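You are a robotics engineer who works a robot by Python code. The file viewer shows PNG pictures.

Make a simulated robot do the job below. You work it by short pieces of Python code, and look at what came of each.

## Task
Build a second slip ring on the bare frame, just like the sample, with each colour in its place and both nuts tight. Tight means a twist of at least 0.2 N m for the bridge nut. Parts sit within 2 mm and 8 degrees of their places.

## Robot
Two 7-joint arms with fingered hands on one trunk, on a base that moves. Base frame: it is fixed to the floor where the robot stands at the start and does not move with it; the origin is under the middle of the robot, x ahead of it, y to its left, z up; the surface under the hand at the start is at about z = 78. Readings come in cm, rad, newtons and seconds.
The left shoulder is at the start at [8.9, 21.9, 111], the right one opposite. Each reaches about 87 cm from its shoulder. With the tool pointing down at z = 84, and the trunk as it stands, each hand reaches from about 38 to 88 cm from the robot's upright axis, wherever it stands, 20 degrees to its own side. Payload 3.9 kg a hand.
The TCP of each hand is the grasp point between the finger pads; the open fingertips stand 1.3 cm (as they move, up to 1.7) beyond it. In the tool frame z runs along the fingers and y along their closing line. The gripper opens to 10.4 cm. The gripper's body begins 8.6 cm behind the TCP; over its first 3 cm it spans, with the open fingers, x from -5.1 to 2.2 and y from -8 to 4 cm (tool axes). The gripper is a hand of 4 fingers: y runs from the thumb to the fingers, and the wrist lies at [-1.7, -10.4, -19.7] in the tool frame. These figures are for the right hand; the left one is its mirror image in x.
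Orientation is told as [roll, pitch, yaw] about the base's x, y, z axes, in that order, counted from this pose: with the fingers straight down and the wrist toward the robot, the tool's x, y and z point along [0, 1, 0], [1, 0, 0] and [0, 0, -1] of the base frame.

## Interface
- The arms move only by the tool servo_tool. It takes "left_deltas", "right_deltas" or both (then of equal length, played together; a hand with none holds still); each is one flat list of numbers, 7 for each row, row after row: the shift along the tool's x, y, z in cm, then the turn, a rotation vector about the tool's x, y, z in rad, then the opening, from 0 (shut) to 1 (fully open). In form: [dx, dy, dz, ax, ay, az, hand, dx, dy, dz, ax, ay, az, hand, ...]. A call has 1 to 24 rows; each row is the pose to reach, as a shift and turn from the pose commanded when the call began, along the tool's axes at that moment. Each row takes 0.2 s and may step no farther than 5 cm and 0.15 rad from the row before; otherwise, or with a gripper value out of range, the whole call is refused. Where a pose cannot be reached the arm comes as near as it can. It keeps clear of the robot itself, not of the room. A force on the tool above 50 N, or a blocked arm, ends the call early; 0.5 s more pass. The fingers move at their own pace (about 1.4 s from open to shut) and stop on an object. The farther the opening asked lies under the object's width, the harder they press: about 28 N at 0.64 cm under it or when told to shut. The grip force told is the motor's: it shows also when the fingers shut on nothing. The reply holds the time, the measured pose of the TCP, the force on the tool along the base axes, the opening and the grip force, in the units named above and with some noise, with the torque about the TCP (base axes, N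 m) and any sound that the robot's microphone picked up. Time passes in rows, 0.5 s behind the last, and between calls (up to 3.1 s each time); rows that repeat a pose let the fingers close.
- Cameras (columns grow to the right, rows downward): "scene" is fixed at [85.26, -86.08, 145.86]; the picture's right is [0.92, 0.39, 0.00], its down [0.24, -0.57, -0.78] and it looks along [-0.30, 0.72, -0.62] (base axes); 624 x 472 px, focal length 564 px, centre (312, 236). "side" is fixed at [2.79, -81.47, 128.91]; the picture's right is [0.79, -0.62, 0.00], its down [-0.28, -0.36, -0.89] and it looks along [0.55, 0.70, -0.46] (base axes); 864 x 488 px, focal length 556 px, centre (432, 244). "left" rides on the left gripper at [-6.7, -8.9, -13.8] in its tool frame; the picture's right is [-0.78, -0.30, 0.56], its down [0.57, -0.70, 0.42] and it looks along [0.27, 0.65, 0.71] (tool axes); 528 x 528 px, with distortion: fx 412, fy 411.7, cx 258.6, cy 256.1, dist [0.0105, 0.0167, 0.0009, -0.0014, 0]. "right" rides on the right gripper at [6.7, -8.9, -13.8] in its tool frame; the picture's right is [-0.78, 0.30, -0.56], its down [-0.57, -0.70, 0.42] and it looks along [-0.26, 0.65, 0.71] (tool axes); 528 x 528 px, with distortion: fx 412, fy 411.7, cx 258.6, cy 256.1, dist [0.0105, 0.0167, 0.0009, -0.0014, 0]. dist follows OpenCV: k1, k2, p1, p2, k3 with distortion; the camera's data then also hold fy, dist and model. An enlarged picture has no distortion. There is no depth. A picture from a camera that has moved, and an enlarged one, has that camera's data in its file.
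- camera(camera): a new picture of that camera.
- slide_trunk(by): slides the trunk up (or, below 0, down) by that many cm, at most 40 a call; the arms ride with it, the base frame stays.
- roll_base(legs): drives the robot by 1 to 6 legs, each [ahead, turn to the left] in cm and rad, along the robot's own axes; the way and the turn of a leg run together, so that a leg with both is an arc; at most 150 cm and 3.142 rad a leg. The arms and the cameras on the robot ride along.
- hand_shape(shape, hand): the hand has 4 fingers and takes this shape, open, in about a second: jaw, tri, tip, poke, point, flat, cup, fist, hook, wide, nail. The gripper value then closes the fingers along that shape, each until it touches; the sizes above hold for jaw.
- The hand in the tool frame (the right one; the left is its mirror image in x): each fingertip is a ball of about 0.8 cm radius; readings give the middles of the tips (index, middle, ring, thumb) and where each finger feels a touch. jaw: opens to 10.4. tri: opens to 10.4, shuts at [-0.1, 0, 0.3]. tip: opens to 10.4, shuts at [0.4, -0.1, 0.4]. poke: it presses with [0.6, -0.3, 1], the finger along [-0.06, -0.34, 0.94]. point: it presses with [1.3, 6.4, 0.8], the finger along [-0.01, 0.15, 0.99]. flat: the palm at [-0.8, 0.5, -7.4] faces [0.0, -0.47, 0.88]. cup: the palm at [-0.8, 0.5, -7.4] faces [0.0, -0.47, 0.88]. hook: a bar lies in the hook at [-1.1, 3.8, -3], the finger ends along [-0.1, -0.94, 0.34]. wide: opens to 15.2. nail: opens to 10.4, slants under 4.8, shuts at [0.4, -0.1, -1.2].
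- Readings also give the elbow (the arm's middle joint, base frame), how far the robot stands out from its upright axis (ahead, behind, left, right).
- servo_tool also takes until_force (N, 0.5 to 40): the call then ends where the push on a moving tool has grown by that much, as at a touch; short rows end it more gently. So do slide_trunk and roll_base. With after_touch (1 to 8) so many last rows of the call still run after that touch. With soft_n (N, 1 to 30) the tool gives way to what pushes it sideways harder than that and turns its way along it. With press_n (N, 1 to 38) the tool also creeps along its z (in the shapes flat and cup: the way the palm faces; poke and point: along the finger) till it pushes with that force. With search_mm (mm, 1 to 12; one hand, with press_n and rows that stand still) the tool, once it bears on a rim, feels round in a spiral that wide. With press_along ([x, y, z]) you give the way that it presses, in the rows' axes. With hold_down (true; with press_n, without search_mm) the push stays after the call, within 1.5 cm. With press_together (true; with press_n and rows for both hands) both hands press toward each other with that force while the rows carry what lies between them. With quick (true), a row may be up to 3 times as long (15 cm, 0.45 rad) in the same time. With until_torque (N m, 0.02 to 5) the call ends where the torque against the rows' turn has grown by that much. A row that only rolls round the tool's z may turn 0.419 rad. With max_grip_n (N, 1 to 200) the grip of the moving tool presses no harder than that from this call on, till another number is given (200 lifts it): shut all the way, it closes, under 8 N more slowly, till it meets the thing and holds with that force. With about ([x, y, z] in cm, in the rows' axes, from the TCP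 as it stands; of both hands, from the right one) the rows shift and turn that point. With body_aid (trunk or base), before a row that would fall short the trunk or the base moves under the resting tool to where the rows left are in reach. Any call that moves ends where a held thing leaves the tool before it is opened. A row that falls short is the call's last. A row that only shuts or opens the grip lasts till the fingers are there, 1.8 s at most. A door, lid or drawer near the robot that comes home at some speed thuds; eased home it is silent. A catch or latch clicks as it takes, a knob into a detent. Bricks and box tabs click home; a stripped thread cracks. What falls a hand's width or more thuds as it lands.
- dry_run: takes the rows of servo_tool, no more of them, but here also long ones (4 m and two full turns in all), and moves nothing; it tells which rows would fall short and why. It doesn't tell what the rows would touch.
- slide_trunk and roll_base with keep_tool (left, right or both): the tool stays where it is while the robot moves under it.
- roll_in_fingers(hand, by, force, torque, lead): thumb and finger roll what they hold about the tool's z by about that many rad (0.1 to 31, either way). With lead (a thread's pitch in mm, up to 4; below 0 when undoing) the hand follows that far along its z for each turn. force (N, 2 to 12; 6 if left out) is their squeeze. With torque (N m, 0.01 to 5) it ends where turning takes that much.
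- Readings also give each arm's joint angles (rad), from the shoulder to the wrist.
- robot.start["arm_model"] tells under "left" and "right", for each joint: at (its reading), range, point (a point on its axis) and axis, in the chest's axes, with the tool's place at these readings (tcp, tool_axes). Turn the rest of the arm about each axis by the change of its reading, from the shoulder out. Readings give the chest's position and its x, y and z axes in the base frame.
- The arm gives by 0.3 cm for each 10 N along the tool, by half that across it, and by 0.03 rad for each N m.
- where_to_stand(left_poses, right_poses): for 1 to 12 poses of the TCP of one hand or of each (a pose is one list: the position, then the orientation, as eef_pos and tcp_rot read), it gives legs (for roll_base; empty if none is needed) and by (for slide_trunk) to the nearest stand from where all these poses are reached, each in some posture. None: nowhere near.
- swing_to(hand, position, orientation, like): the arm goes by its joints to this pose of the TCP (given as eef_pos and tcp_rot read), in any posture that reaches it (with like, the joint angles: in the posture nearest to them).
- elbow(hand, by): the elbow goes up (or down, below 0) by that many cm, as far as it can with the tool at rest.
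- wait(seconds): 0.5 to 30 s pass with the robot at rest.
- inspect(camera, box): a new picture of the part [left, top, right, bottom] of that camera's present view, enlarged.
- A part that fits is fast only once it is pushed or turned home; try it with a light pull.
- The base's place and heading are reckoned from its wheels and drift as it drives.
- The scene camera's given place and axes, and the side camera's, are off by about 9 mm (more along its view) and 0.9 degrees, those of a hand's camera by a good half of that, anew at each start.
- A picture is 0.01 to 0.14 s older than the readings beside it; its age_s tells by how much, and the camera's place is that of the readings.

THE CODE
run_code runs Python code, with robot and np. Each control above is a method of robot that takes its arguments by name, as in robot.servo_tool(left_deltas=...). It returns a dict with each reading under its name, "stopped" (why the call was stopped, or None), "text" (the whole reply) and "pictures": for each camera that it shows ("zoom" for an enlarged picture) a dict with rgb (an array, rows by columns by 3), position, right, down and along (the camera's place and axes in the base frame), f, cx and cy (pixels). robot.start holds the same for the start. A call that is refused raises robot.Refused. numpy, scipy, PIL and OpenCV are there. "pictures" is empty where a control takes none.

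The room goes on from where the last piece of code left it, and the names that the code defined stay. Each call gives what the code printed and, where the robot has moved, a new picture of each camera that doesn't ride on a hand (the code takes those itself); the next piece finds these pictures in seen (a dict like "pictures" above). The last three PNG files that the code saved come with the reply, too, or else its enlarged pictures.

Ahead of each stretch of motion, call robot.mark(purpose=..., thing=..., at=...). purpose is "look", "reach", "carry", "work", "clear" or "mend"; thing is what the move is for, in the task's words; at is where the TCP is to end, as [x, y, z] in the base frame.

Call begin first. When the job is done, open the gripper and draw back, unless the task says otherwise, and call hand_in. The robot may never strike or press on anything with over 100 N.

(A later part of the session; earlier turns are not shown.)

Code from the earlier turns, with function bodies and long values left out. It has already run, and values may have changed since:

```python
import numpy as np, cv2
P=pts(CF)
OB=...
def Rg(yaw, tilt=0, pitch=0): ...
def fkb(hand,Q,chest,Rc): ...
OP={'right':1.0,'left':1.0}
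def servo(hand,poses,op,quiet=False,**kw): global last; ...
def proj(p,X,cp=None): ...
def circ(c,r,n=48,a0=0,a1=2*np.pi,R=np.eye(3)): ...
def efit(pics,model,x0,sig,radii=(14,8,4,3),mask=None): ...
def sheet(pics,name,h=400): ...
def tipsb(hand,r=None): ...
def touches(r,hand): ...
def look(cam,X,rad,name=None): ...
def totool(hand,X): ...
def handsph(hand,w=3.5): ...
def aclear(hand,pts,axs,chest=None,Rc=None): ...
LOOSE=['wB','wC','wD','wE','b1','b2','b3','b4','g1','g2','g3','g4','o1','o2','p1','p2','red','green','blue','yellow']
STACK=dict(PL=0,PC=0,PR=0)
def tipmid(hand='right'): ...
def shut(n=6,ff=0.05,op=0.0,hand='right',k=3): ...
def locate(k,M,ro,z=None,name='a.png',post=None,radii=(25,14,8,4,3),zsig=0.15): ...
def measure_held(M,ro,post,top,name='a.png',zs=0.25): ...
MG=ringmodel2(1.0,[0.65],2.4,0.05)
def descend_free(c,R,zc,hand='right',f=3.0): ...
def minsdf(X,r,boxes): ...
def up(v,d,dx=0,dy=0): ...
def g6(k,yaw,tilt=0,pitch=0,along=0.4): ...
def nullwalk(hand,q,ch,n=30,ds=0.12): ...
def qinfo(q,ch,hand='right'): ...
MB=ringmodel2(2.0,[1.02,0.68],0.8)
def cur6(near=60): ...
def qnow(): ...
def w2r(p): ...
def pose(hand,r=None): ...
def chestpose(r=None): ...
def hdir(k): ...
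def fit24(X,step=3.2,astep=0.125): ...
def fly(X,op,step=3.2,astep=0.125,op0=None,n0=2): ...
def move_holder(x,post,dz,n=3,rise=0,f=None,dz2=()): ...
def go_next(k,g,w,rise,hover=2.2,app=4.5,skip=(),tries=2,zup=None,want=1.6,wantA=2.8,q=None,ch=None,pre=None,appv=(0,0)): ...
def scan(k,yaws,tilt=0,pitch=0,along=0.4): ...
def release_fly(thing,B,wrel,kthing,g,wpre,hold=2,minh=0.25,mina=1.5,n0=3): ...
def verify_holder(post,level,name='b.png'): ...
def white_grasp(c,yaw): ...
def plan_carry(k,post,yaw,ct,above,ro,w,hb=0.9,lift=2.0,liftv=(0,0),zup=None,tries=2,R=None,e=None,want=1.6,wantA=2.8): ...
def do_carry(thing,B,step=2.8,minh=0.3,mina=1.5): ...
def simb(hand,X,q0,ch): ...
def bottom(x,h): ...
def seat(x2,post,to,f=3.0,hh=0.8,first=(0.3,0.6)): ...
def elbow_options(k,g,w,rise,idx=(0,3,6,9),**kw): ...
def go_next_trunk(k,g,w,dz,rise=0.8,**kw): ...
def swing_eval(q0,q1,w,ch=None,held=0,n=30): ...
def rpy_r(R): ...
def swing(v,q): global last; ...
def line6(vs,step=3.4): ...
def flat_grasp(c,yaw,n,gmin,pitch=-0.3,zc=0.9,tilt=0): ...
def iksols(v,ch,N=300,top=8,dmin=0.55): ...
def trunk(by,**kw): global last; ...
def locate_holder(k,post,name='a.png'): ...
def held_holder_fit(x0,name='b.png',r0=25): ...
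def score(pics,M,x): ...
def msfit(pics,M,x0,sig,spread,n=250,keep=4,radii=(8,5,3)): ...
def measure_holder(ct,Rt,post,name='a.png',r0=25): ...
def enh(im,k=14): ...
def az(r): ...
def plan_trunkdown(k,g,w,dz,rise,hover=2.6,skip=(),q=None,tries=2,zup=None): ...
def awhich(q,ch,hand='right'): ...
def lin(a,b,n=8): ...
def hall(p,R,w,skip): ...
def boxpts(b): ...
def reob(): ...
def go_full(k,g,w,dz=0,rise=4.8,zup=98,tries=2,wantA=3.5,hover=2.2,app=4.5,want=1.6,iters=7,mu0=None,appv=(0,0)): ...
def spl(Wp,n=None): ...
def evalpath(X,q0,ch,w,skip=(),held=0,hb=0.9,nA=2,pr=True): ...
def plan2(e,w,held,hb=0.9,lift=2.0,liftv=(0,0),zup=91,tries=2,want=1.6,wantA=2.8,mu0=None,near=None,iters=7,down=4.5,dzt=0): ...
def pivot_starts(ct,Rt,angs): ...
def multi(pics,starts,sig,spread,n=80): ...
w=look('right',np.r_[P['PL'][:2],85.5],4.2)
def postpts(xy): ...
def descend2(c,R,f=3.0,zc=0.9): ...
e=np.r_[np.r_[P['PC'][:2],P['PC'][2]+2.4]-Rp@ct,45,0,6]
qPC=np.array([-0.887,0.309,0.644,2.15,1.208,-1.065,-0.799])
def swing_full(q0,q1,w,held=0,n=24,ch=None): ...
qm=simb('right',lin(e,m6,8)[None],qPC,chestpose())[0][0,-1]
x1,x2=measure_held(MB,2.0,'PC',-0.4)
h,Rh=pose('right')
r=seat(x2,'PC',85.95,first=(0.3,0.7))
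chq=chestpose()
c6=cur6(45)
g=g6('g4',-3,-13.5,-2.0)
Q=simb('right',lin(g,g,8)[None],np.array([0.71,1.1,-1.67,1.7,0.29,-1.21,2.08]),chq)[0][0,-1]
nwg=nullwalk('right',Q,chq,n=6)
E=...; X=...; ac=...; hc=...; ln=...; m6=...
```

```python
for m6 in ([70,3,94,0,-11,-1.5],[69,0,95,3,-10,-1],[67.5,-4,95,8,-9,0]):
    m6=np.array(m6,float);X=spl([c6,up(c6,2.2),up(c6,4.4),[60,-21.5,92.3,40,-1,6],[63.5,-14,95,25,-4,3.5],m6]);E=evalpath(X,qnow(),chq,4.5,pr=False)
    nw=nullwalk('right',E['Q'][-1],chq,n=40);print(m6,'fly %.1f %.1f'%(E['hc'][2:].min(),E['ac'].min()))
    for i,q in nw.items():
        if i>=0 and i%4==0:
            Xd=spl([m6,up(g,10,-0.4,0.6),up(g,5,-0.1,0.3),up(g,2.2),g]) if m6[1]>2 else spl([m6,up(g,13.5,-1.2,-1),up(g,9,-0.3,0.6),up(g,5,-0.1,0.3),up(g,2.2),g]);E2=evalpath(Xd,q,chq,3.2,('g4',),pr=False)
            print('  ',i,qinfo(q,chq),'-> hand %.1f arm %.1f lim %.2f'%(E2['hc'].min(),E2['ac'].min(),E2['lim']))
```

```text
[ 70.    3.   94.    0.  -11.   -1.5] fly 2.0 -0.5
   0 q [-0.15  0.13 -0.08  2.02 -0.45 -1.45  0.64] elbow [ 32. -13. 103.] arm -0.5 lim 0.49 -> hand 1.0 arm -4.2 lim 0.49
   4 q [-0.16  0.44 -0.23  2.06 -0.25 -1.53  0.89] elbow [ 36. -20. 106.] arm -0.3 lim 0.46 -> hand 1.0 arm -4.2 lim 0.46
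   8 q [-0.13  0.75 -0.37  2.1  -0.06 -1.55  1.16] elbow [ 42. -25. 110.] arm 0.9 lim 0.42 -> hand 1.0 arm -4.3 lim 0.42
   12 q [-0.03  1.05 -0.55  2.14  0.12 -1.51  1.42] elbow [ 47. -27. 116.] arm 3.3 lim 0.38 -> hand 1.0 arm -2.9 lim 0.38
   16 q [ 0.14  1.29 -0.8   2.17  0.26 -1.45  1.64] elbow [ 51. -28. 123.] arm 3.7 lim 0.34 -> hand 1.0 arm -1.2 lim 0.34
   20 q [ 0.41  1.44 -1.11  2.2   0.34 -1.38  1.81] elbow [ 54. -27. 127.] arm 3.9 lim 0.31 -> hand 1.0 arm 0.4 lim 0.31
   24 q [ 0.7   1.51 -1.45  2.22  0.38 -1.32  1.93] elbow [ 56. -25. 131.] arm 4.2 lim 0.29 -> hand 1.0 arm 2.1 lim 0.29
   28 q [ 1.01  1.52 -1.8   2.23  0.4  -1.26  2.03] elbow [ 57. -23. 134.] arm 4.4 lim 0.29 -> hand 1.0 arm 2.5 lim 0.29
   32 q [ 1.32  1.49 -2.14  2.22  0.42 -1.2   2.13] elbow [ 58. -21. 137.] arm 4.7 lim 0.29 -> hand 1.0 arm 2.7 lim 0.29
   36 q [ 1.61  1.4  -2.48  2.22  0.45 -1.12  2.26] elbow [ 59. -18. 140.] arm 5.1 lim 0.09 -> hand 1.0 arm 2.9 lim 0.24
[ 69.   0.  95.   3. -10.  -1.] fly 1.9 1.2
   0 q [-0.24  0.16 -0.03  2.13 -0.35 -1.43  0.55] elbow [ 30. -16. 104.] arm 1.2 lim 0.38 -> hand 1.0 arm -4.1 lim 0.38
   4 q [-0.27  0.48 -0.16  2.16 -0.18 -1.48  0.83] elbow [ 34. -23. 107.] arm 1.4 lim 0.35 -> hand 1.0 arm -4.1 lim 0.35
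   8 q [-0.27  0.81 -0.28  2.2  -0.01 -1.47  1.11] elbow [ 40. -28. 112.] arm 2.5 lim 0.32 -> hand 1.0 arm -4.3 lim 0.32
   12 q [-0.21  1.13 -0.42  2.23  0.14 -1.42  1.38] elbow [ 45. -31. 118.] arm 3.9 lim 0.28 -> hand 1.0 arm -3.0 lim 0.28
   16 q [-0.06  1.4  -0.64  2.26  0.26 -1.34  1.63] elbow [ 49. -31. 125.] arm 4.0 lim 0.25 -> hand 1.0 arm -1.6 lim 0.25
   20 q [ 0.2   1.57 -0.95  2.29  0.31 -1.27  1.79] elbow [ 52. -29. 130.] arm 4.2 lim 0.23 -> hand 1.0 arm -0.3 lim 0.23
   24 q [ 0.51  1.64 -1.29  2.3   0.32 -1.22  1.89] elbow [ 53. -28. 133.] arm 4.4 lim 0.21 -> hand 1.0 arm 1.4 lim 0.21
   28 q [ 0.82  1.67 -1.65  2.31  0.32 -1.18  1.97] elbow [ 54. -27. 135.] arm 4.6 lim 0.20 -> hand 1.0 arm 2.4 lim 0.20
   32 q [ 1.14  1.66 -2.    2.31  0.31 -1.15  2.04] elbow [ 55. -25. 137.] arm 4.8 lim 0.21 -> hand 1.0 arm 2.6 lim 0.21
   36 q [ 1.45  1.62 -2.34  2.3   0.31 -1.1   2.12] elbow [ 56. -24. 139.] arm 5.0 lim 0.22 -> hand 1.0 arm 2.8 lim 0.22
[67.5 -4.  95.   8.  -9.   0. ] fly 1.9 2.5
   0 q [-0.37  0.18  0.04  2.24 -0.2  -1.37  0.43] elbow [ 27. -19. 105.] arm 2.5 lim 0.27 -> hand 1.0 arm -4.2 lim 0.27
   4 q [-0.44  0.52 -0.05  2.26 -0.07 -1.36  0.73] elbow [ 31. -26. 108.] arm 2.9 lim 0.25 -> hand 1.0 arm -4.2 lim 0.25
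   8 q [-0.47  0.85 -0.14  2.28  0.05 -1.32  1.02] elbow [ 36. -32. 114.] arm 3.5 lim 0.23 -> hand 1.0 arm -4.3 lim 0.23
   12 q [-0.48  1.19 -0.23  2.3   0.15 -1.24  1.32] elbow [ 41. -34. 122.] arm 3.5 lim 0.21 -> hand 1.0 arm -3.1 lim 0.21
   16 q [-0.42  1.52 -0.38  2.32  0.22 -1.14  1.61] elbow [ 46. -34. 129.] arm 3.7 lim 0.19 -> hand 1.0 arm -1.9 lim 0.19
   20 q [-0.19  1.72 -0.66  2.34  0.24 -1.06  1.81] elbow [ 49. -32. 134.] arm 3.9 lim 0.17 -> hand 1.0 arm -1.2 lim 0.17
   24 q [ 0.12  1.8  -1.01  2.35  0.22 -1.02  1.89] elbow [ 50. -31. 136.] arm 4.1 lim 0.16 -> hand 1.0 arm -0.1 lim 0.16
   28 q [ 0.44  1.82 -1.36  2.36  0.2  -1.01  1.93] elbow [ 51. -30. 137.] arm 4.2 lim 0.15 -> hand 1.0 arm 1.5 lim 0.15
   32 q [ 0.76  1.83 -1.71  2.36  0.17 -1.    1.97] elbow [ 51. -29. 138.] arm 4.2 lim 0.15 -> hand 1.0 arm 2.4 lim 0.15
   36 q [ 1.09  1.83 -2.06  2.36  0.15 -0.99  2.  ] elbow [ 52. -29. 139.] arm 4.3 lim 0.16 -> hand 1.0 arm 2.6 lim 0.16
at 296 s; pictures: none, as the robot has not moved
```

```python
g=g6('g4',-2,-13,2.0);print(hall(g[:3],Rg(*g[3:]),3.2,('table','g4')))
Q=simb('right',lin(g,g,8)[None],nwg[0],chq)[0][0,-1];nwg=nullwalk('right',Q,chq,n=6);print([(i,awhich(q,chq)[0]) for i,q in nwg.items()])
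s6=np.array([59.3,-23.2,92.8,42,0,6.5]);Es=evalpath(spl([c6,up(c6,2.2),up(c6,4.6),s6]),qnow(),chq,4.5,pr=False);q0=Es['Q'][-1];cands=[]
for m6 in ([66,-10,97,25,-6,4],[68,-8,98,20,-7,3],[66,-6,97,30,-7,3],[68,-4,98,15,-9,3],[64,-14,97,35,-5,4],[67,-12,98,35,-5,4]):
    m6=np.array(m6,float);qm=simb('right',lin(s6,m6,10)[None],q0,chq)[0][0,-1];nw=nullwalk('right',qm,chq,n=30)
    for j in range(8,30,3):
        if j not in nw: continue
        h1,a1,x1_,l1=swing_full(q0,nw[j],3.5)
        for hv in (9,12):
          for i in (-1,1):
            v1=up(g,hv,-0.4,0.7);q1=simb('right',lin(g,v1,8)[None],nwg[i],chq)[0][0,-1];h2,a2,x2_,l2=swing_full(nw[j],q1,3.2)
            L=np.linalg.norm(np.diff(np.r_[x1_,x2_],axis=0),axis=1).sum()+hv
            cands.append((min(h1.min(),h2.min(),a1.min()-0.7,a2.min()-0.7,2.3)-L*0.05,m6,j,hv,i,h1.min(),h2.min(),a1.min(),a2.min(),L,nw[j],v1,q1,np.r_[x1_,x2_]))
cands.sort(key=lambda o:-o[0])
for o in cands[:6]: print(o[1],o[2:5],np.round(o[5:10],1),'ymax %.0f'%o[13][:,1].max())
print(cands[0][13].round(0)[::4])
```

```text
[('sample', 1.0, [-3.5, 1.8, -3.9, 1.2]), ('box', 1.0, [1.2, 3.0, -8.3, 1.2]), ('label', 2.7, [0.0, -4.2, -7.6, 1.7])]
[(-5, ('board', 1.1, 7)), (-4, ('board', 1.7, 8)), (-3, ('board', 2.1, 8)), (-2, ('board', 2.6, 8)), (-1, ('board', 3.0, 9)), (0, ('board', 3.3, 9)), (1, ('board', 3.6, 9)), (2, ('board', 3.9, 9)), (3, ('board', 4.1, 10)), (4, ('board', 4.3, 10)), (5, ('board', 4.4, 10))]
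[68. -4. 98. 15. -9.  3.] (14, 12, -1) [ 6.   4.4  7.5  3.6 47.7] ymax 5
[68. -4. 98. 15. -9.  3.] (14, 12, 1) [ 6.   4.4  7.5  3.2 49.4] ymax 5
[68. -4. 98. 15. -9.  3.] (11, 12, -1) [ 5.9  4.4  7.5  3.  51.4] ymax 6
[68. -8. 98. 20. -7.  3.] (14, 12, -1) [ 6.   3.1  8.   2.9 51.6] ymax 5
[68. -4. 98. 15. -9.  3.] (17, 12, 1) [ 6.   2.   7.6  3.9 48.9] ymax 5
[68. -4. 98. 15. -9.  3.] (14, 9, -1) [ 6.   2.8  7.5  2.4 46.6] ymax 5
[[ 59. -23.  93.]
 [ 62. -19.  94.]
 [ 65. -14.  95.]
 [ 66. -10.  96.]
 [ 67.  -7.  97.]
 [ 68.  -5.  97.]
 [ 68.  -4.  98.]
 [ 68.  -2.  96.]
 [ 68.  -0.  94.]
 [ 68.   2.  92.]
 [ 69.   3.  91.]
 [ 70.   4.  90.]]
at 296 s; pictures: none, as the robot has not moved
```

```python
g=g6('g4',-2,-13,-2.0);Q=simb('right',lin(g,g,8)[None],nwg[1],chq)[0][0,-1];print(awhich(Q,chq),hall(g[:3],Rg(*g[3:]),3.2,('table','g4')))
m6=np.array([68,-4,98,15,-9,2.]);qm=simb('right',lin(s6,m6,10)[None],q0,chq)[0][0,-1];qmid=nullwalk('right',qm,chq,n=17)[15]
v1=up(g,12,-0.4,0.7);q1=simb('right',lin(g,v1,8)[None],Q,chq)[0][0,-1]
for qa,qb in ((q0,qmid),(qmid,q1)):
    hc,ac,xx,ln=swing_full(qa,qb,3.5);print(hc.min().round(1),ac.min().round(1),ln.max().round(0));assert hc.min()>3 and ac.min()>2.6
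Xd=spl([v1,up(g,8,-0.25,0.65),up(g,4.6,-0.1,0.35),up(g,2.3,0,0.1)]);E2=evalpath(np.r_[Xd,[g]],q1,chq,3.2,('g4',));assert E2['ac'].min()>2.3
Es['nA']=3
r=release_fly('brass ring',Es,5.0,'grey spacer',g,3.2,n0=4)
hc,ac,xx,ln=swing_full(qnow(),qmid,3.5);assert hc.min()>3
r=swing(m6,qmid);assert not r['stopped']
r=swing(v1,q1);assert not r['stopped'];print(qinfo(qnow(),chestpose()))
x=locate('g4',MG,1.4,z=80.38,zsig=0.03,post='PC')
```

```text
[('board', 2.8, 9), ('tri1b', 3.0, 13)] [('box', 1.0, [1.2, 3.0, -8.3, 1.2]), ('sample', 1.1, [-3.5, 1.8, -3.9, 1.2]), ('label', 2.6, [0.0, -4.5, -9.5, 1.8])]
6.0 7.2 12.0
4.3 2.3 13.0
Traceback (most recent call last):
  File "code188", line 5, in <module>
    hc,ac,xx,ln=swing_full(qa,qb,3.5);print(hc.min().round(1),ac.min().round(1),ln.max().round(0));assert hc.min()>3 and ac.min()>2.6
                                                                                                          ^^^^^^^^^^^^^^^^^^^^^^^^^^^
AssertionError
at 296 s; pictures: none, as the robot has not moved
```

```python
o=[]
for m6 in ([68,-4,98,15,-9,2.],[69,-3,98,12,-10,3.],[69.5,-2,98.5,10,-10,4.],[69,-5,99,15,-9,5.]):
    m6=np.array(m6);qm=simb('right',lin(s6,m6,10)[None],q0,chq)[0][0,-1];nw=nullwalk('right',qm,chq,n=22)
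    for j in (14,16,18,20):
      for hv,pt in ((12,0),(12,4),(13.5,2)):
        v1=up(g,hv,-0.2,0.7);v1[5]+=pt;q1=simb('right',lin(g,v1,8)[None],Q,chq)[0][0,-1]
        h1,a1,x1_,_=swing_full(q0,nw[j],3.5);h2,a2,x2_,_=swing_full(nw[j],q1,3.2);L=np.linalg.norm(np.diff(np.r_[x1_,x2_],axis=0),axis=1).sum()+hv
        o.append((min(h1.min(),h2.min(),a1.min(),a2.min(),3.6)-0.05*L,m6,j,hv,pt,np.round([h1.min(),h2.min(),a1.min(),a2.min(),L],1),nw[j],v1,q1))
o.sort(key=lambda u:-u[0])
for u in o[:5]: print(u[1:6])
_,m6,_,_,_,_,qmid,v1,q1=o[0]
Xd=spl([v1,up(g,8,-0.2,0.65),up(g,4.6,-0.1,0.35),up(g,2.3,0,0.1)]);E2=evalpath(np.r_[Xd,[g]],q1,chq,3.2,('g4',))
```

```text
(array([68., -4., 98., 15., -9.,  2.]), 16, 13.5, 2, array([ 6. ,  3.7,  7.2,  3.9, 49.1]))
(array([ 69.,  -3.,  98.,  12., -10.,   3.]), 14, 12, 4, array([ 5.9,  4.1,  7.8,  3.8, 49.7]))
(array([69., -5., 99., 15., -9.,  5.]), 14, 12, 4, array([ 6. ,  3.6,  9.3,  4. , 49.9]))
(array([ 69.,  -3.,  98.,  12., -10.,   3.]), 16, 13.5, 2, array([ 5.9,  3.8,  7.8,  4.5, 50.2]))
(array([ 69.,  -3.,  98.,  12., -10.,   3.]), 14, 13.5, 2, array([ 5.9,  4.6,  7.8,  4.1, 50.4]))
hc [4.6 4.3 4.2 3.3 2.2 1.5 1.3 1.2 1. ] 
ac [4.7 3.6 2.8 2.5 2.5 2.7 2.7 2.8 2.8] 
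lim 0.42 err 0.00 q [ 0.77  1.11 -1.76  1.7   0.29 -1.17  2.13] elbow [ 58. -17. 123.] arm 2.8 lim 0.81
at 296 s; pictures: none, as the robot has not moved
```

```python
_,m6,_,_,_,_,qmid,v1,q1=o[1];Es['nA']=3
r=release_fly('brass ring',Es,5.0,'grey spacer',g,3.2,n0=4)
hc,ac,xx,ln=swing_full(qnow(),qmid,3.5);assert hc.min()>3
r=swing(m6,qmid);assert not r['stopped']
r=swing(v1,q1);assert not r['stopped'];print(qinfo(qnow(),chestpose()))
x=locate('g4',MG,1.4,z=80.38,zsig=0.03,post='PC')
w=robot.camera(camera='right')['pictures']['right'];X=np.r_[boxpts(OB['box']),boxpts(OB['sample']),boxpts(OB['label'])];w=dict(w);w['ov']=(proj(w,X),np.zeros(len(X),bool));sheet([w],'b.png',528)
```

```text
t 298.7 stop None pos [58.87, -23.98, 92.96] rot [ 0.1  6.6 41.7] F [-0.1, 0.3, 0.7] T [0.01, 0.03, 0.02] open 3.81 grip 1.0 tips [0.92, 2.44, -1.09] [0.12, -2.62, -1.28] elb [18.75, -31.32, 115.12] q [-0.885, 0.396, 0.639, 2.264, 1.068, -1.176, -0.52] chest [11.23, 3.77, 131.87]
[] gap 3.53 miss [ 0.15 -0.07  0.16  0.29  0.06  0.15]
q [-0.88  0.4   0.64  2.26  1.07 -1.18 -0.52] elbow [ 19. -31. 115.] arm 16.7 lim 0.25 [[0.92, 2.44, -1.09], [-1.13, -0.37, -4.59], [-2.94, -0.62, -5.39], [0.12, -2.62, -1.28]]
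t 301.5 stop None pos [68.74, -3.77, 98.06] rot [-10.    2.9  10.8] F [0.9, 0.5, 0.8] T [-0.03, 0.04, -0.02] open 3.25 grip 0.1 tips [0.91, 2.26, -1.17] [0.16, -2.58, -1.3] elb [45.48, -34.28, 128.58] q [-0.412, 1.475, -0.22, 2.33, 0.41, -1.18, 1.382] chest [11.14, 3.77, 132.18]
q miss [-0.01 -0.04  0.02 -0.   -0.01 -0.02 -0.04] pose miss [ 0.11  0.04  0.06 -0.13  0.04 -0.03]
t 304.3 stop None pos [71.32, 4.11, 90.71] rot [-13.1   2.1  -3. ] F [-0.8, 0.9, 1.0] T [0.0, 0.01, -0.03] open 3.25 grip 0.0 tips [0.91, 2.26, -1.17] [0.16, -2.58, -1.3] elb [57.14, -21.9, 129.62] q [0.862, 1.372, -1.59, 2.054, 0.515, -1.304, 1.927] chest [11.1, 3.78, 132.03]
q miss [-0.06 -0.    0.08 -0.   -0.01 -0.02 -0.03] pose miss [ 0.11  0.11  0.02  0.03 -0.11  0.12]
q [ 0.86  1.37 -1.59  2.05  0.52 -1.3   1.93] elbow [ 58. -21. 130.] arm 4.6 lim 0.46
g4 [ 7.1573e+01  4.8400e+00  8.0379e+01 -0.0000e+00  0.0000e+00 -0.0000e+00
  2.0000e-03] [0.52] was [71.54  4.83 80.45]
Traceback (most recent call last):
  File "code190", line 7, in <module>
    w=robot.camera(camera='right')['pictures']['right'];X=np.r_[boxpts(OB['box']),boxpts(OB['sample']),boxpts(OB['label'])];w=dict(w);w['ov']=(proj(w,X),np.zeros(len(X),bool));sheet([w],'b.png',528)
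                                                                                                                                               ~~~~^^^^^
  File "code15", line 56, in proj
    o,R=cp or cpose(p);q=(np.array(X,float)-o)@R
              ~~~~~^^^
  File "code15", line 53, in cpose
    o,R=rep(p);x=CAL[p['cam']] if cal is None else cal
                     ~^^^^^^^
KeyError: 'cam'
at 304 s; pictures: scene, side, a.png
```

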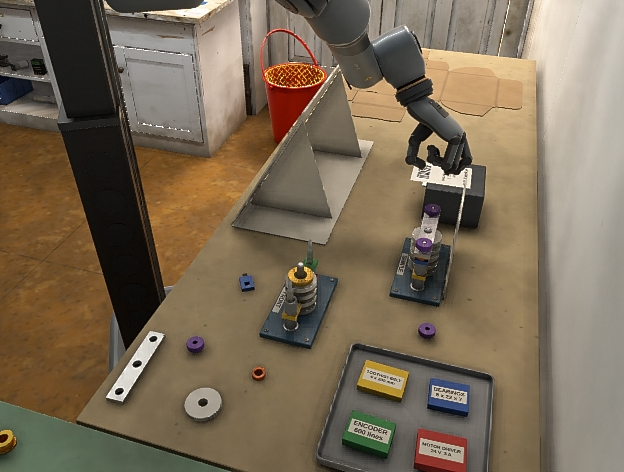

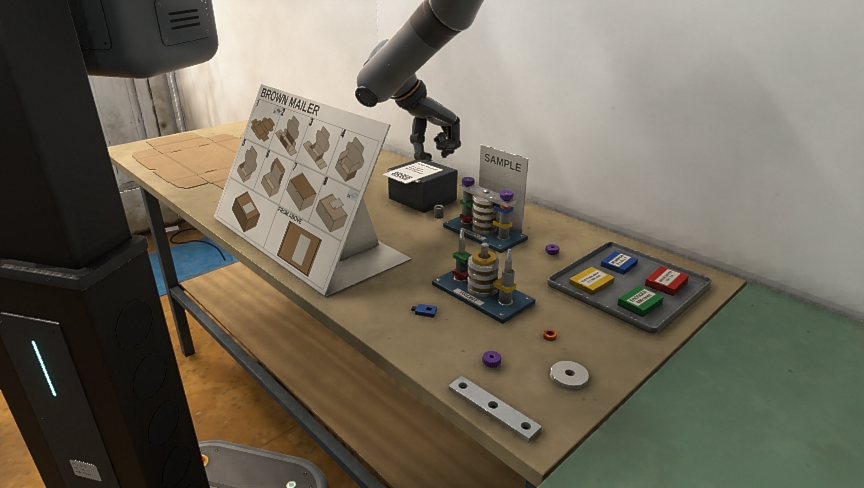

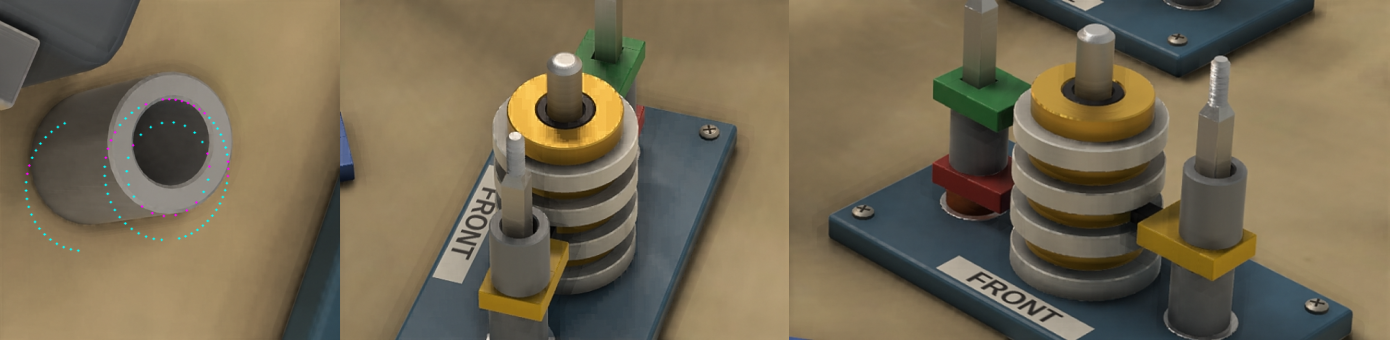

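```python
P['g4'][:2]=[72.0,4.9];x=locate('g4',MG,1.4,z=80.38,zsig=0.03,name='a.png')
w=look('right',np.r_[72,4.5,84],10);X=np.r_[boxpts(OB['box']),boxpts(OB['sample']),boxpts(OB['label']),boxpts(OB['splate'])];w['ov']=(proj(w,X),np.zeros(len(X),bool))
s=look('side',np.r_[P['g4'][:2],79.3],2.5);xs,q=efit([s],MG,np.r_[x[:2],80.36,0,0,0,0],[1,1,0.02,1e-4,1e-4,0.002,0.03],radii=(25,14,8,4,3));print('side',xs.round(2),q)
sheet([w,s],'b.png',600)
```

```text
g4 [ 7.1898e+01  5.0160e+00  8.0421e+01  0.0000e+00 -0.0000e+00  4.0000e-03
 -4.5000e-02] [0.8] was [72.    4.9  80.45]
side [ 7.161e+01  4.940e+00  8.036e+01  0.000e+00 -0.000e+00  0.000e+00
  4.000e-02] [0.37]
at 304 s; pictures: a.png, b.png
```

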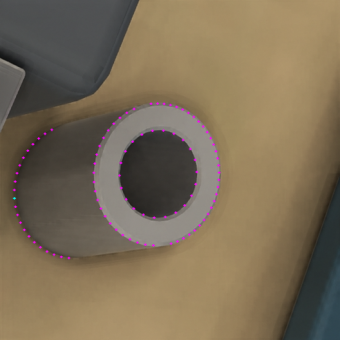

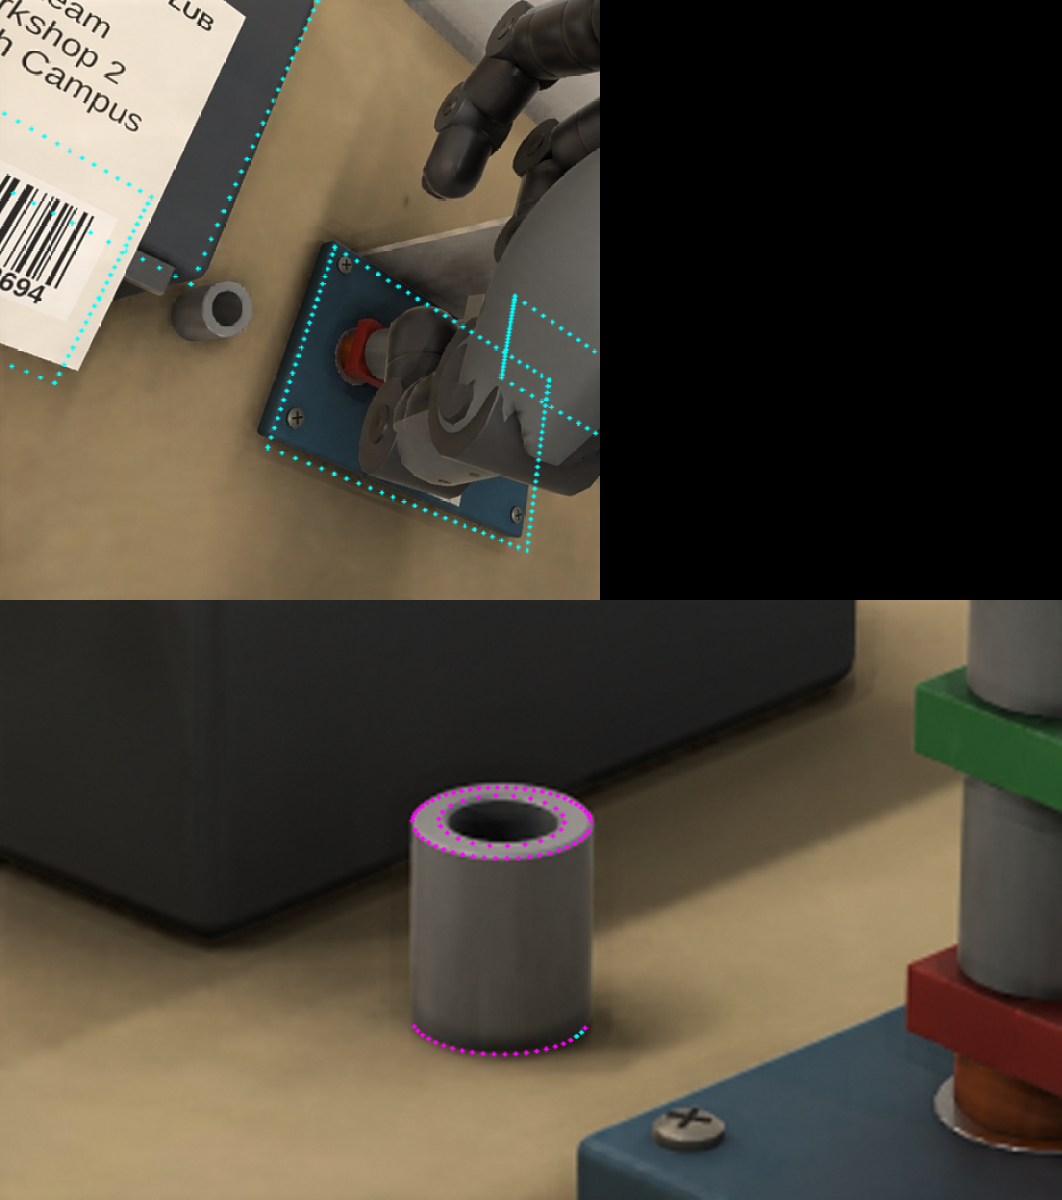

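```python
P['g4'][:2]=[71.8,5.0];g=g6('g4',-2,-13,-2.0)
Xd=spl([cur6(0),up(g,8,-0.2,0.55),up(g,4.6,-0.1,0.3),up(g,2.4,0,0.1)]);E2=evalpath(np.r_[Xd,[g]],qnow(),chestpose(),3.2,('g4',));assert E2['ac'].min()>2.2
pl=fit24(Xd,1.6,0.1)[0];print(len(pl))
r=servo('right',pl,OP['right']);print(touches(r,'right'),qinfo(qnow(),chestpose()))
x=locate('g4',MG,1.4,z=80.38,zsig=0.03,name='a.png')
sheet([look('side',np.r_[72,3,85],8),look('scene',np.r_[72,3,85],8),look('side',np.r_[53,2,103],12)],'b.png',400)
```

```text
hc [4.1 3.9 3.4 2.4 1.6 1.5 1.3 0.9] 
ac [4.7 3.5 2.8 2.7 2.7 2.8 2.8 2.7] 
lim 0.47 err 0.00 q [ 0.72  1.1  -1.69  1.68  0.28 -1.18  2.09] elbow [ 57. -18. 122.] arm 2.7 lim 0.83
9
t 306.6 stop None pos [71.63, 3.46, 81.05] rot [-12.8  -2.1  -2.1] F [0.8, -0.7, 0.2] T [-0.01, -0.03, -0.01] open 3.25 grip 0.0 tips [0.91, 2.26, -1.17] [0.16, -2.58, -1.3] elb [56.52, -19.06, 123.41] q [0.738, 1.161, -1.669, 1.773, 0.288, -1.211, 2.072] chest [11.11, 3.76, 132.07]
[] q [ 0.74  1.16 -1.67  1.77  0.29 -1.21  2.07] elbow [ 57. -18. 123.] arm 2.6 lim 0.74
g4 [ 7.1761e+01  4.8520e+00  8.0434e+01 -0.0000e+00 -0.0000e+00  3.0000e-03
 -4.9000e-02] [0.78] was [71.8   5.   80.45]
at 307 s; pictures: scene, side, a.png, b.png
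```

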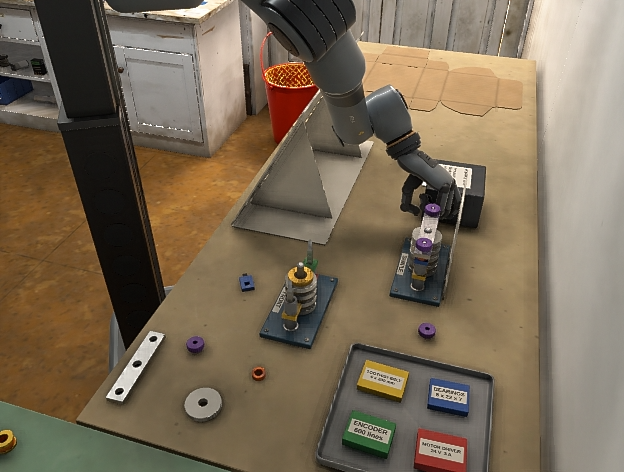

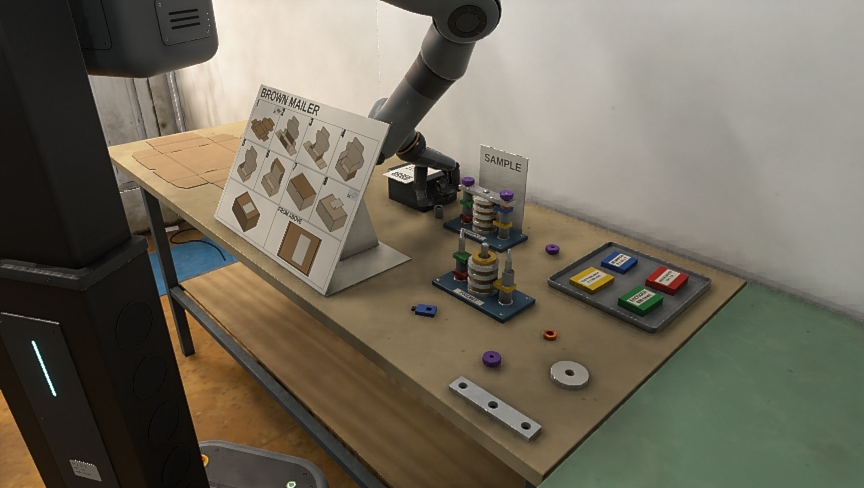

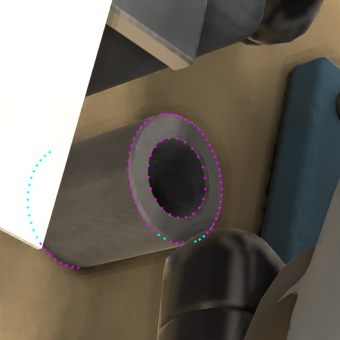

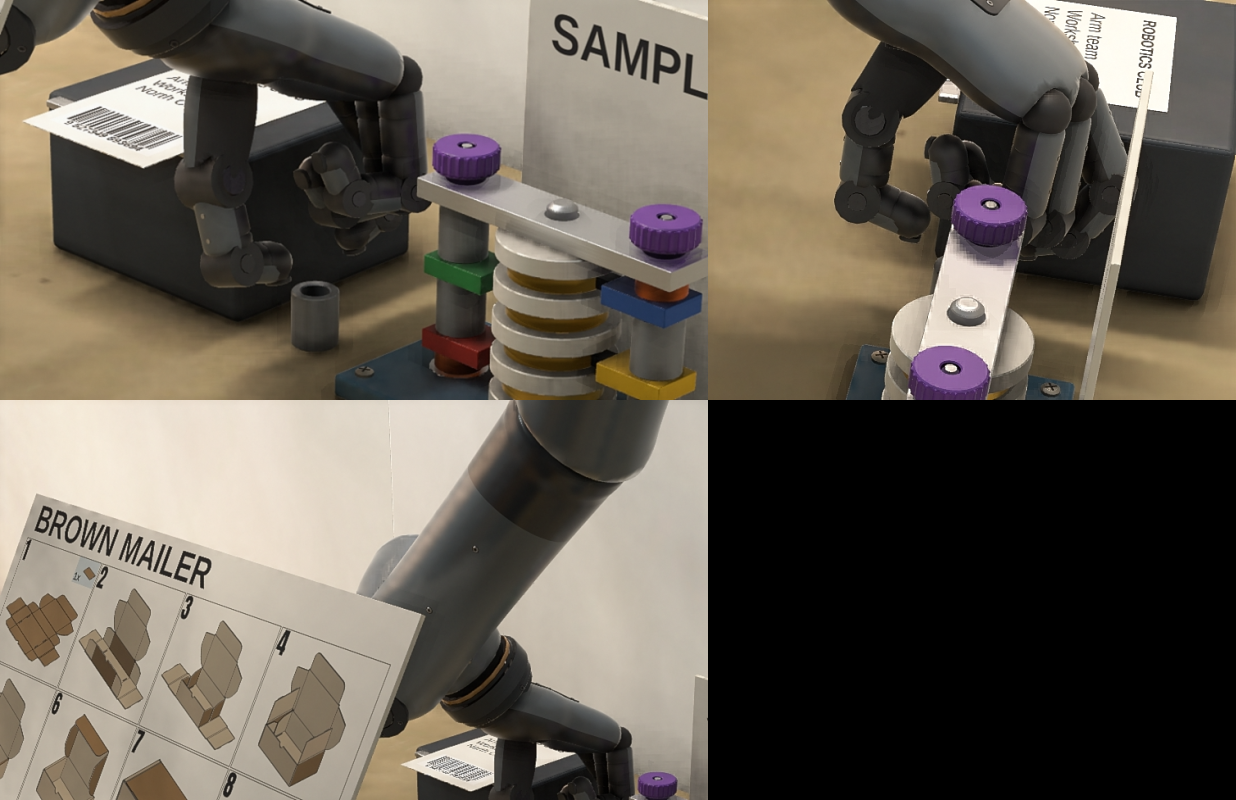

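```python
c=x[:3].copy()
r=descend_free(c,Rg(-2,-13,-2.8),1.6)
if not r['stopped']:
    r=shut(5,ff=0)
    print(tipsb('right').round(2), tipmid())
    a=look('right',c-[0,0,0.8],2.6);b=look('side',c-[0,0,1],2.6)
    x1,q=efit([a],MG,np.r_[c,0,0,0,0],[.3,.3,.05,0.05,0.05,0.002,0.02],radii=(20,12,8,4,3));print(x1.round(3),q,totool('right',x1[:3]).round(2))
    sheet([a,b],'a.png',400)
```

```text
t 308.2 stop None pos [71.54, 3.31, 78.61] rot [-13.2  -2.8  -2.1] F [-0.4, -0.4, 0.4] T [0.02, -0.01, 0.0] open 3.25 grip 0.1 tips [0.91, 2.26, -1.17] [0.16, -2.58, -1.3] elb [56.25, -18.53, 121.96] q [0.705, 1.101, -1.676, 1.686, 0.251, -1.189, 2.094] chest [11.12, 3.77, 132.06]
[] ball heights [1.7  1.76] off [-0.11  0.1 ]
t 309.9 stop None pos [71.68, 3.32, 78.56] rot [-13.2  -2.8  -2.1] F [-0.5, -0.2, 0.2] T [-0.01, -0.04, 0.03] open 1.46 grip 4.7 tips [0.76, 1.35, -1.17] [0.08, -1.81, -1.28] elb [56.32, -18.2, 121.72] q [0.705, 1.103, -1.676, 1.688, 0.25, -1.19, 2.096] chest [11.11, 3.77, 132.07]
['right_touch: [[0.46, 0.75, -0.95], -, -, [0.09, -1.23, -1.32]]'] gap 1.63
[[73.31  5.13 79.59]
 [71.34  4.29 83.8 ]
 [70.97  2.6  85.05]
 [70.12  4.58 79.7 ]] (array([ 0.42 , -0.23 , -1.225]), np.float64(1.6342077855326487))
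[ 7.1840e+01  4.7930e+00  8.0371e+01 -5.0000e-03 -8.0000e-03  0.0000e+00
 -4.5000e-02] [0.77] [ 0.2  -0.07 -1.91]
at 310 s; pictures: scene, side, a.png
```

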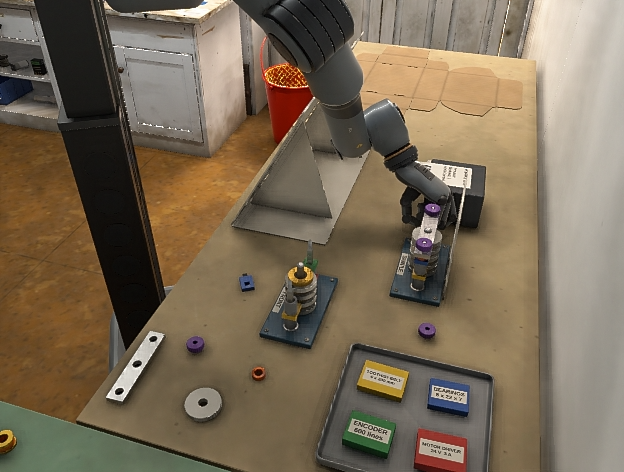

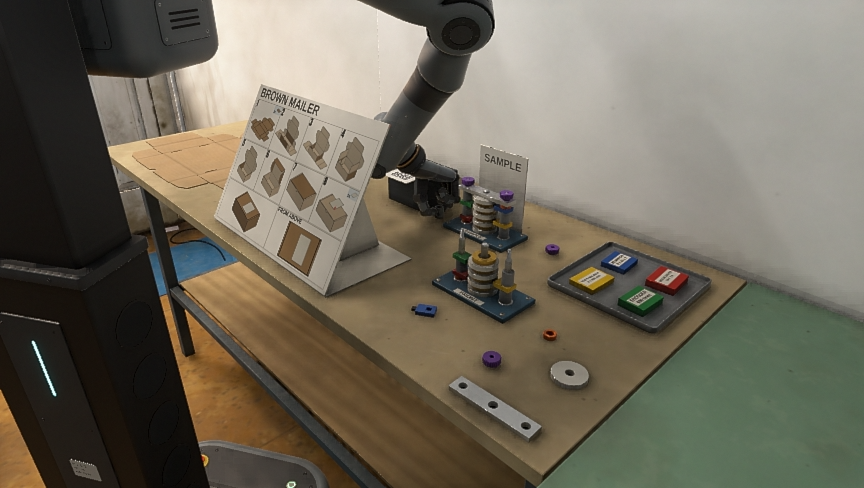

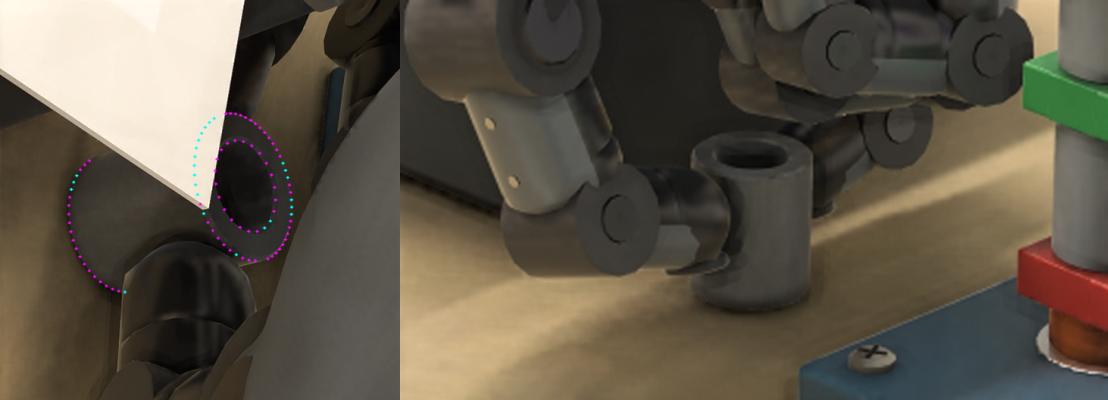

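```python
ct=totool('right',x1[:3]);LOOSE.remove('g4');TF=reob();chq=chestpose();c6=cur6(0)
for yaw in (0,15,30,45):
    Rp=Rg(yaw,-13.2,-2.8);print(yaw,hall(np.r_[P['PL'][:2],87.3]-Rp@ct,Rp,3.2,('table','PL'))[:2])
yaw=12;Rp=Rg(yaw,-13.2,-2.8);e=np.r_[np.r_[P['PL'][:2],P['PL'][2]+3.3]-Rp@ct,yaw,-13.2,-2.8]
qn=simb('right',lin(np.r_[58,-25,89,45,0,6.],e,12)[None],qPC,chq)[0][0,-1];print(qinfo(qn,chq))
v1b=up(c6,12,-0.3,0.6);v1b[5]=2;Xu=spl([c6,up(c6,2.3,0,0.1),up(c6,4.6,-0.1,0.3),up(c6,8,-0.2,0.55),v1b]);Eu=evalpath(Xu,qnow(),chq,1.6,held=1.0,hb=1.6)
# all-Cartesian alternative
Xc=spl([c6,up(c6,2.3,0,0.1),up(c6,4.6,-0.1,0.3),up(c6,8,-0.4,0.55),up(c6,12,-2.2,-0.3),[65,-5,94,5,-13,-1],[60,-15,93.5,10,-13,-2.5],up(e,1.5),e]);Ec=evalpath(Xc,qnow(),chq,1.6,held=1.0,hb=1.6);print(Ec['Q'].round(2)[::4])
o=[]
for m6 in ([69,-3,98,8,-11,3.],[66,-7,97,8,-12,1.],[64,-10,96,10,-12,0.]):
    m6=np.array(m6);qm=simb('right',lin(e,m6,10)[None],qn,chq)[0][0,-1];nw=nullwalk('right',qm,chq,n=22)
    for j in (10,12,14,16):
        if j not in nw: continue
        v2=up(e,2.5,0.3,0.5);q2=simb('right',lin(e,v2,4)[None],qn,chq)[0][0,-1]
        h1,a1,x1_,l1=swing_full(Eu['Q'][-1],nw[j],1.6,1.0);h2,a2,x2_,l2=swing_full(nw[j],q2,1.6,1.0);L=np.linalg.norm(np.diff(np.r_[x1_,x2_],axis=0),axis=1).sum()
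        E3=evalpath(spl([m6,(m6+up(e,3))/2+[0,0,0.5,0,0,0],up(e,1.5),e]),nw[j],chq,1.6,held=1.0,hb=1.6,pr=False)
        print(m6[:3],j,np.round([h1.min(),h2.min(),a1.min(),a2.min(),L],1),'| cart',qinfo(E3['Q'][-1],chq))
```

```text
0 [('board', -0.1, [7.0, -9.6, -14.6, 1.9]), ('PC', 1.7, [-3.5, 1.8, -3.9, 1.2])]
15 [('stack', 1.2, [0.0, -2.5, -1.1, 0.9]), ('stPL', 1.9, [0.0, -2.5, -1.1, 0.9])]
30 [('stack', 0.7, [0.0, -3.3, -1.6, 1.1]), ('stPL', 1.8, [0.0, -2.5, -1.1, 0.9])]
45 [('stack', 0.3, [0.0, -3.3, -1.6, 1.1]), ('PC', 1.6, [0.0, -4.1, -2.1, 1.4])]
q [-0.85 -0.17  0.3   2.37  0.05 -0.87 -0.13] elbow [ 12. -16. 111.] arm 3.7 lim 0.15
hc [0.9 1.1 1.3 1.5 2.1 2.9 3.8 3.9] 
ac [2.6 2.6 2.6 2.5 2.4 2.6 3.3 4.7] 
lim 0.47 err 0.00 q [ 0.84  1.37 -1.57  2.04  0.51 -1.3   1.92] elbow [ 58. -21. 129.] arm 4.7 lim 0.47
hc [ 0.9  1.1  1.3  1.4  2.   2.8  3.8  4.9  5.1  5.3  5.4  4.5  3.5  2.6
  1.8  1.   0.4 -0.1  0.   0.7  1.6  2.7  3.5  2.3  0.6] 
ac [2.6 2.6 2.6 2.5 2.5 2.1 1.5 1.3 1.5 1.8 2.1 2.4 2.6 2.9 3.1 3.6 4.1 4.6
 5.2 5.8 6.8 8.2 9.  9.  9. ] 
lim 0.07 err 0.00 q [ 0.4   2.   -1.94  2.27 -0.66 -0.9   2.47] elbow [ 47. -31. 141.] arm 9.2 lim 0.24
[[ 0.71  1.1  -1.68  1.68  0.25 -1.19  2.09]
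 [ 0.77  1.25 -1.63  1.91  0.33 -1.28  2.03]
 [ 0.8   1.43 -1.61  2.17  0.35 -1.37  2.01]
 [ 0.72  1.69 -1.65  2.36  0.22 -1.24  2.  ]
 [ 0.6   1.91 -1.74  2.44 -0.04 -1.06  2.07]
 [ 0.47  2.06 -1.85  2.42 -0.41 -0.92  2.27]
 [ 0.4   2.   -1.94  2.27 -0.66 -0.9   2.47]]
[66. -7. 97.] 10 [ 2.   1.   1.   4.3 52. ] | cart q [-1.02  0.22  0.15  2.33 -0.07 -0.76  0.36] elbow [ 13. -27. 116.] arm 7.4 lim 0.13
[66. -7. 97.] 12 [ 2.6  1.2  1.1  4.3 46.6] | cart q [-1.04  0.28  0.14  2.33 -0.09 -0.75  0.44] elbow [ 14. -28. 117.] arm 7.7 lim 0.11
[66. -7. 97.] 14 [ 3.4  1.3  1.2  4.3 41.8] | cart q [-1.05  0.33  0.12  2.32 -0.11 -0.74  0.51] elbow [ 14. -29. 117.] arm 7.9 lim 0.10
[66. -7. 97.] 16 [ 3.9  1.4  1.4  4.3 37.9] | cart q [-1.06  0.36  0.11  2.32 -0.13 -0.74  0.56] elbow [ 15. -30. 118.] arm 8.1 lim 0.09
[ 64. -10.  96.] 10 [ 0.4  1.3 -0.1  4.3 51.7] | cart q [-1.02  0.23  0.15  2.33 -0.07 -0.76  0.38] elbow [ 13. -27. 116.] arm 7.5 lim 0.13
[ 64. -10.  96.] 12 [ 0.8  1.4 -0.2  4.3 46.3] | cart q [-1.04  0.29  0.13  2.33 -0.1  -0.75  0.46] elbow [ 14. -29. 117.] arm 7.7 lim 0.11
[ 64. -10.  96.] 14 [ 1.3  1.6 -0.3  4.3 41.7] | cart q [-1.06  0.34  0.12  2.32 -0.12 -0.74  0.52] elbow [ 14. -30. 117.] arm 8.0 lim 0.09
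[ 64. -10.  96.] 16 [ 1.8  1.7 -0.3  4.3 37.8] | cart q [-1.07  0.37  0.11  2.32 -0.13 -0.73  0.57] elbow [ 15. -30. 118.] arm 8.1 lim 0.08
at 310 s; pictures: none, as the robot has not moved
```

```python
yaw=35;Rp=Rg(yaw,-13.2,-2.8);e=np.r_[np.r_[P['PL'][:2],P['PL'][2]+3.3]-Rp@ct,yaw,-13.2,-2.8]
qn=simb('right',lin(np.r_[58,-25,89,45,0,6.],e,12)[None],qPC,chq)[0][0,-1];print(qinfo(qn,chq),hall(e[:3],Rp,1.6,('table','PL')),hall(e[:3]-[0,0,4.5],Rp,3.2,('table','PL')))
o=[]
for top in (12,13.5):
  v1b=up(c6,top,-0.3,0.6);v1b[5]=2;Xu=spl([c6,up(c6,2.3,0,0.1),up(c6,4.6,-0.1,0.3),up(c6,8,-0.2,0.55),v1b]);Eu=evalpath(Xu,qnow(),chq,1.6,held=1.0,hb=1.6,pr=False)
  for m6 in ([69,-3,98,15,-11,3.],[68,-5,98,20,-11,2.],[67,-7,97,22,-12,1.],[66,-9,97,28,-12,0.]):
    m6=np.array(m6);qm=simb('right',lin(e,m6,10)[None],qn,chq)[0][0,-1];nw=nullwalk('right',qm,chq,n=30)
    for j in range(8,26,2):
        if j not in nw: continue
        h1,a1,x1_,l1=swing_full(Eu['Q'][-1],nw[j],1.6,1.0);L=np.linalg.norm(np.diff(x1_,axis=0),axis=1).sum()
        X3=spl([m6,(m6+up(e,3))/2+[0,-0.5,0.5,2,0,0],up(e,1.5,0.2,0.3),e]);E3=evalpath(X3,nw[j],chq,1.6,held=1.0,hb=1.6,pr=False)
        o.append((min(h1.min(),a1.min(),E3['hc'][:-2].min(),E3['ac'].min(),3)-0.03*(L+top)+3*min(E3['lim'],0.15),top,m6,j,np.round([h1.min(),a1.min(),E3['hc'][:-2].min(),E3['ac'].min(),L,E3['lim']],2),qinfo(E3['Q'][-1],chq),Xu,nw[j],X3))
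o.sort(key=lambda u:-u[0])
for u in o[:8]: print(u[1:6])
```

```text
q [-0.89 -0.02  0.42  2.37  0.58 -0.89 -0.62] elbow [ 12. -21. 112.] arm 6.8 lim 0.14 [('PC', 3.8, [0.0, -1.7, -1.1, 0.9]), ('stack', 4.8, [0.0, -1.7, -1.1, 0.9]), ('stPL', 6.1, [0.9, 1.5, -1.0, 0.8])] [('stack', 0.6, [0.0, -3.3, -1.6, 1.1]), ('stPL', 1.8, [0.0, -2.5, -1.1, 0.9]), ('PC', 2.2, [0.0, -3.3, -1.6, 1.1])]
(12, array([ 68.,  -5.,  98.,  20., -11.,   2.]), 20, array([ 3.54,  3.49,  2.74,  6.28, 15.29,  0.02]), 'q [-1.07  0.31  0.27  2.35  0.49 -0.65 -0.26] elbow [ 14. -30. 118.] arm 10.4 lim 0.09')
(13.5, array([ 68.,  -5.,  98.,  20., -11.,   2.]), 20, array([ 3.99,  4.18,  2.74,  6.28, 14.41,  0.02]), 'q [-1.07  0.31  0.27  2.35  0.49 -0.65 -0.26] elbow [ 14. -30. 118.] arm 10.4 lim 0.09')
(12, array([ 68.,  -5.,  98.,  20., -11.,   2.]), 18, array([ 3.93,  3.03,  2.74,  6.23, 16.7 ,  0.02]), 'q [-1.07  0.31  0.27  2.35  0.49 -0.65 -0.26] elbow [ 14. -30. 118.] arm 10.4 lim 0.09')
(13.5, array([ 68.,  -5.,  98.,  20., -11.,   2.]), 18, array([ 4.29,  3.76,  2.74,  6.23, 16.07,  0.02]), 'q [-1.07  0.31  0.27  2.35  0.49 -0.65 -0.26] elbow [ 14. -30. 118.] arm 10.4 lim 0.09')
(13.5, array([ 68.,  -5.,  98.,  20., -11.,   2.]), 16, array([ 4.29,  3.43,  2.74,  6.13, 19.36,  0.03]), 'q [-1.06  0.3   0.28  2.35  0.5  -0.66 -0.28] elbow [ 14. -29. 117.] arm 10.4 lim 0.09')
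(12, array([ 68.,  -5.,  98.,  20., -11.,   2.]), 16, array([ 3.93,  2.63,  2.74,  6.13, 19.86,  0.03]), 'q [-1.06  0.3   0.28  2.35  0.5  -0.66 -0.28] elbow [ 14. -29. 117.] arm 10.4 lim 0.09')
(13.5, array([ 68.,  -5.,  98.,  20., -11.,   2.]), 14, array([ 4.29,  3.21,  2.74,  6.04, 23.64,  0.04]), 'q [-1.05  0.27  0.29  2.35  0.51 -0.68 -0.31] elbow [ 13. -29. 117.] arm 10.3 lim 0.10')
(13.5, array([ 68.,  -5.,  98.,  20., -11.,   2.]), 12, array([ 4.18,  3.08,  2.74,  6.07, 28.57,  0.06]), 'q [-1.03  0.24  0.3   2.36  0.52 -0.7  -0.35] elbow [ 13. -28. 116.] arm 10.2 lim 0.12')
at 310 s; pictures: none, as the robot has not moved
```

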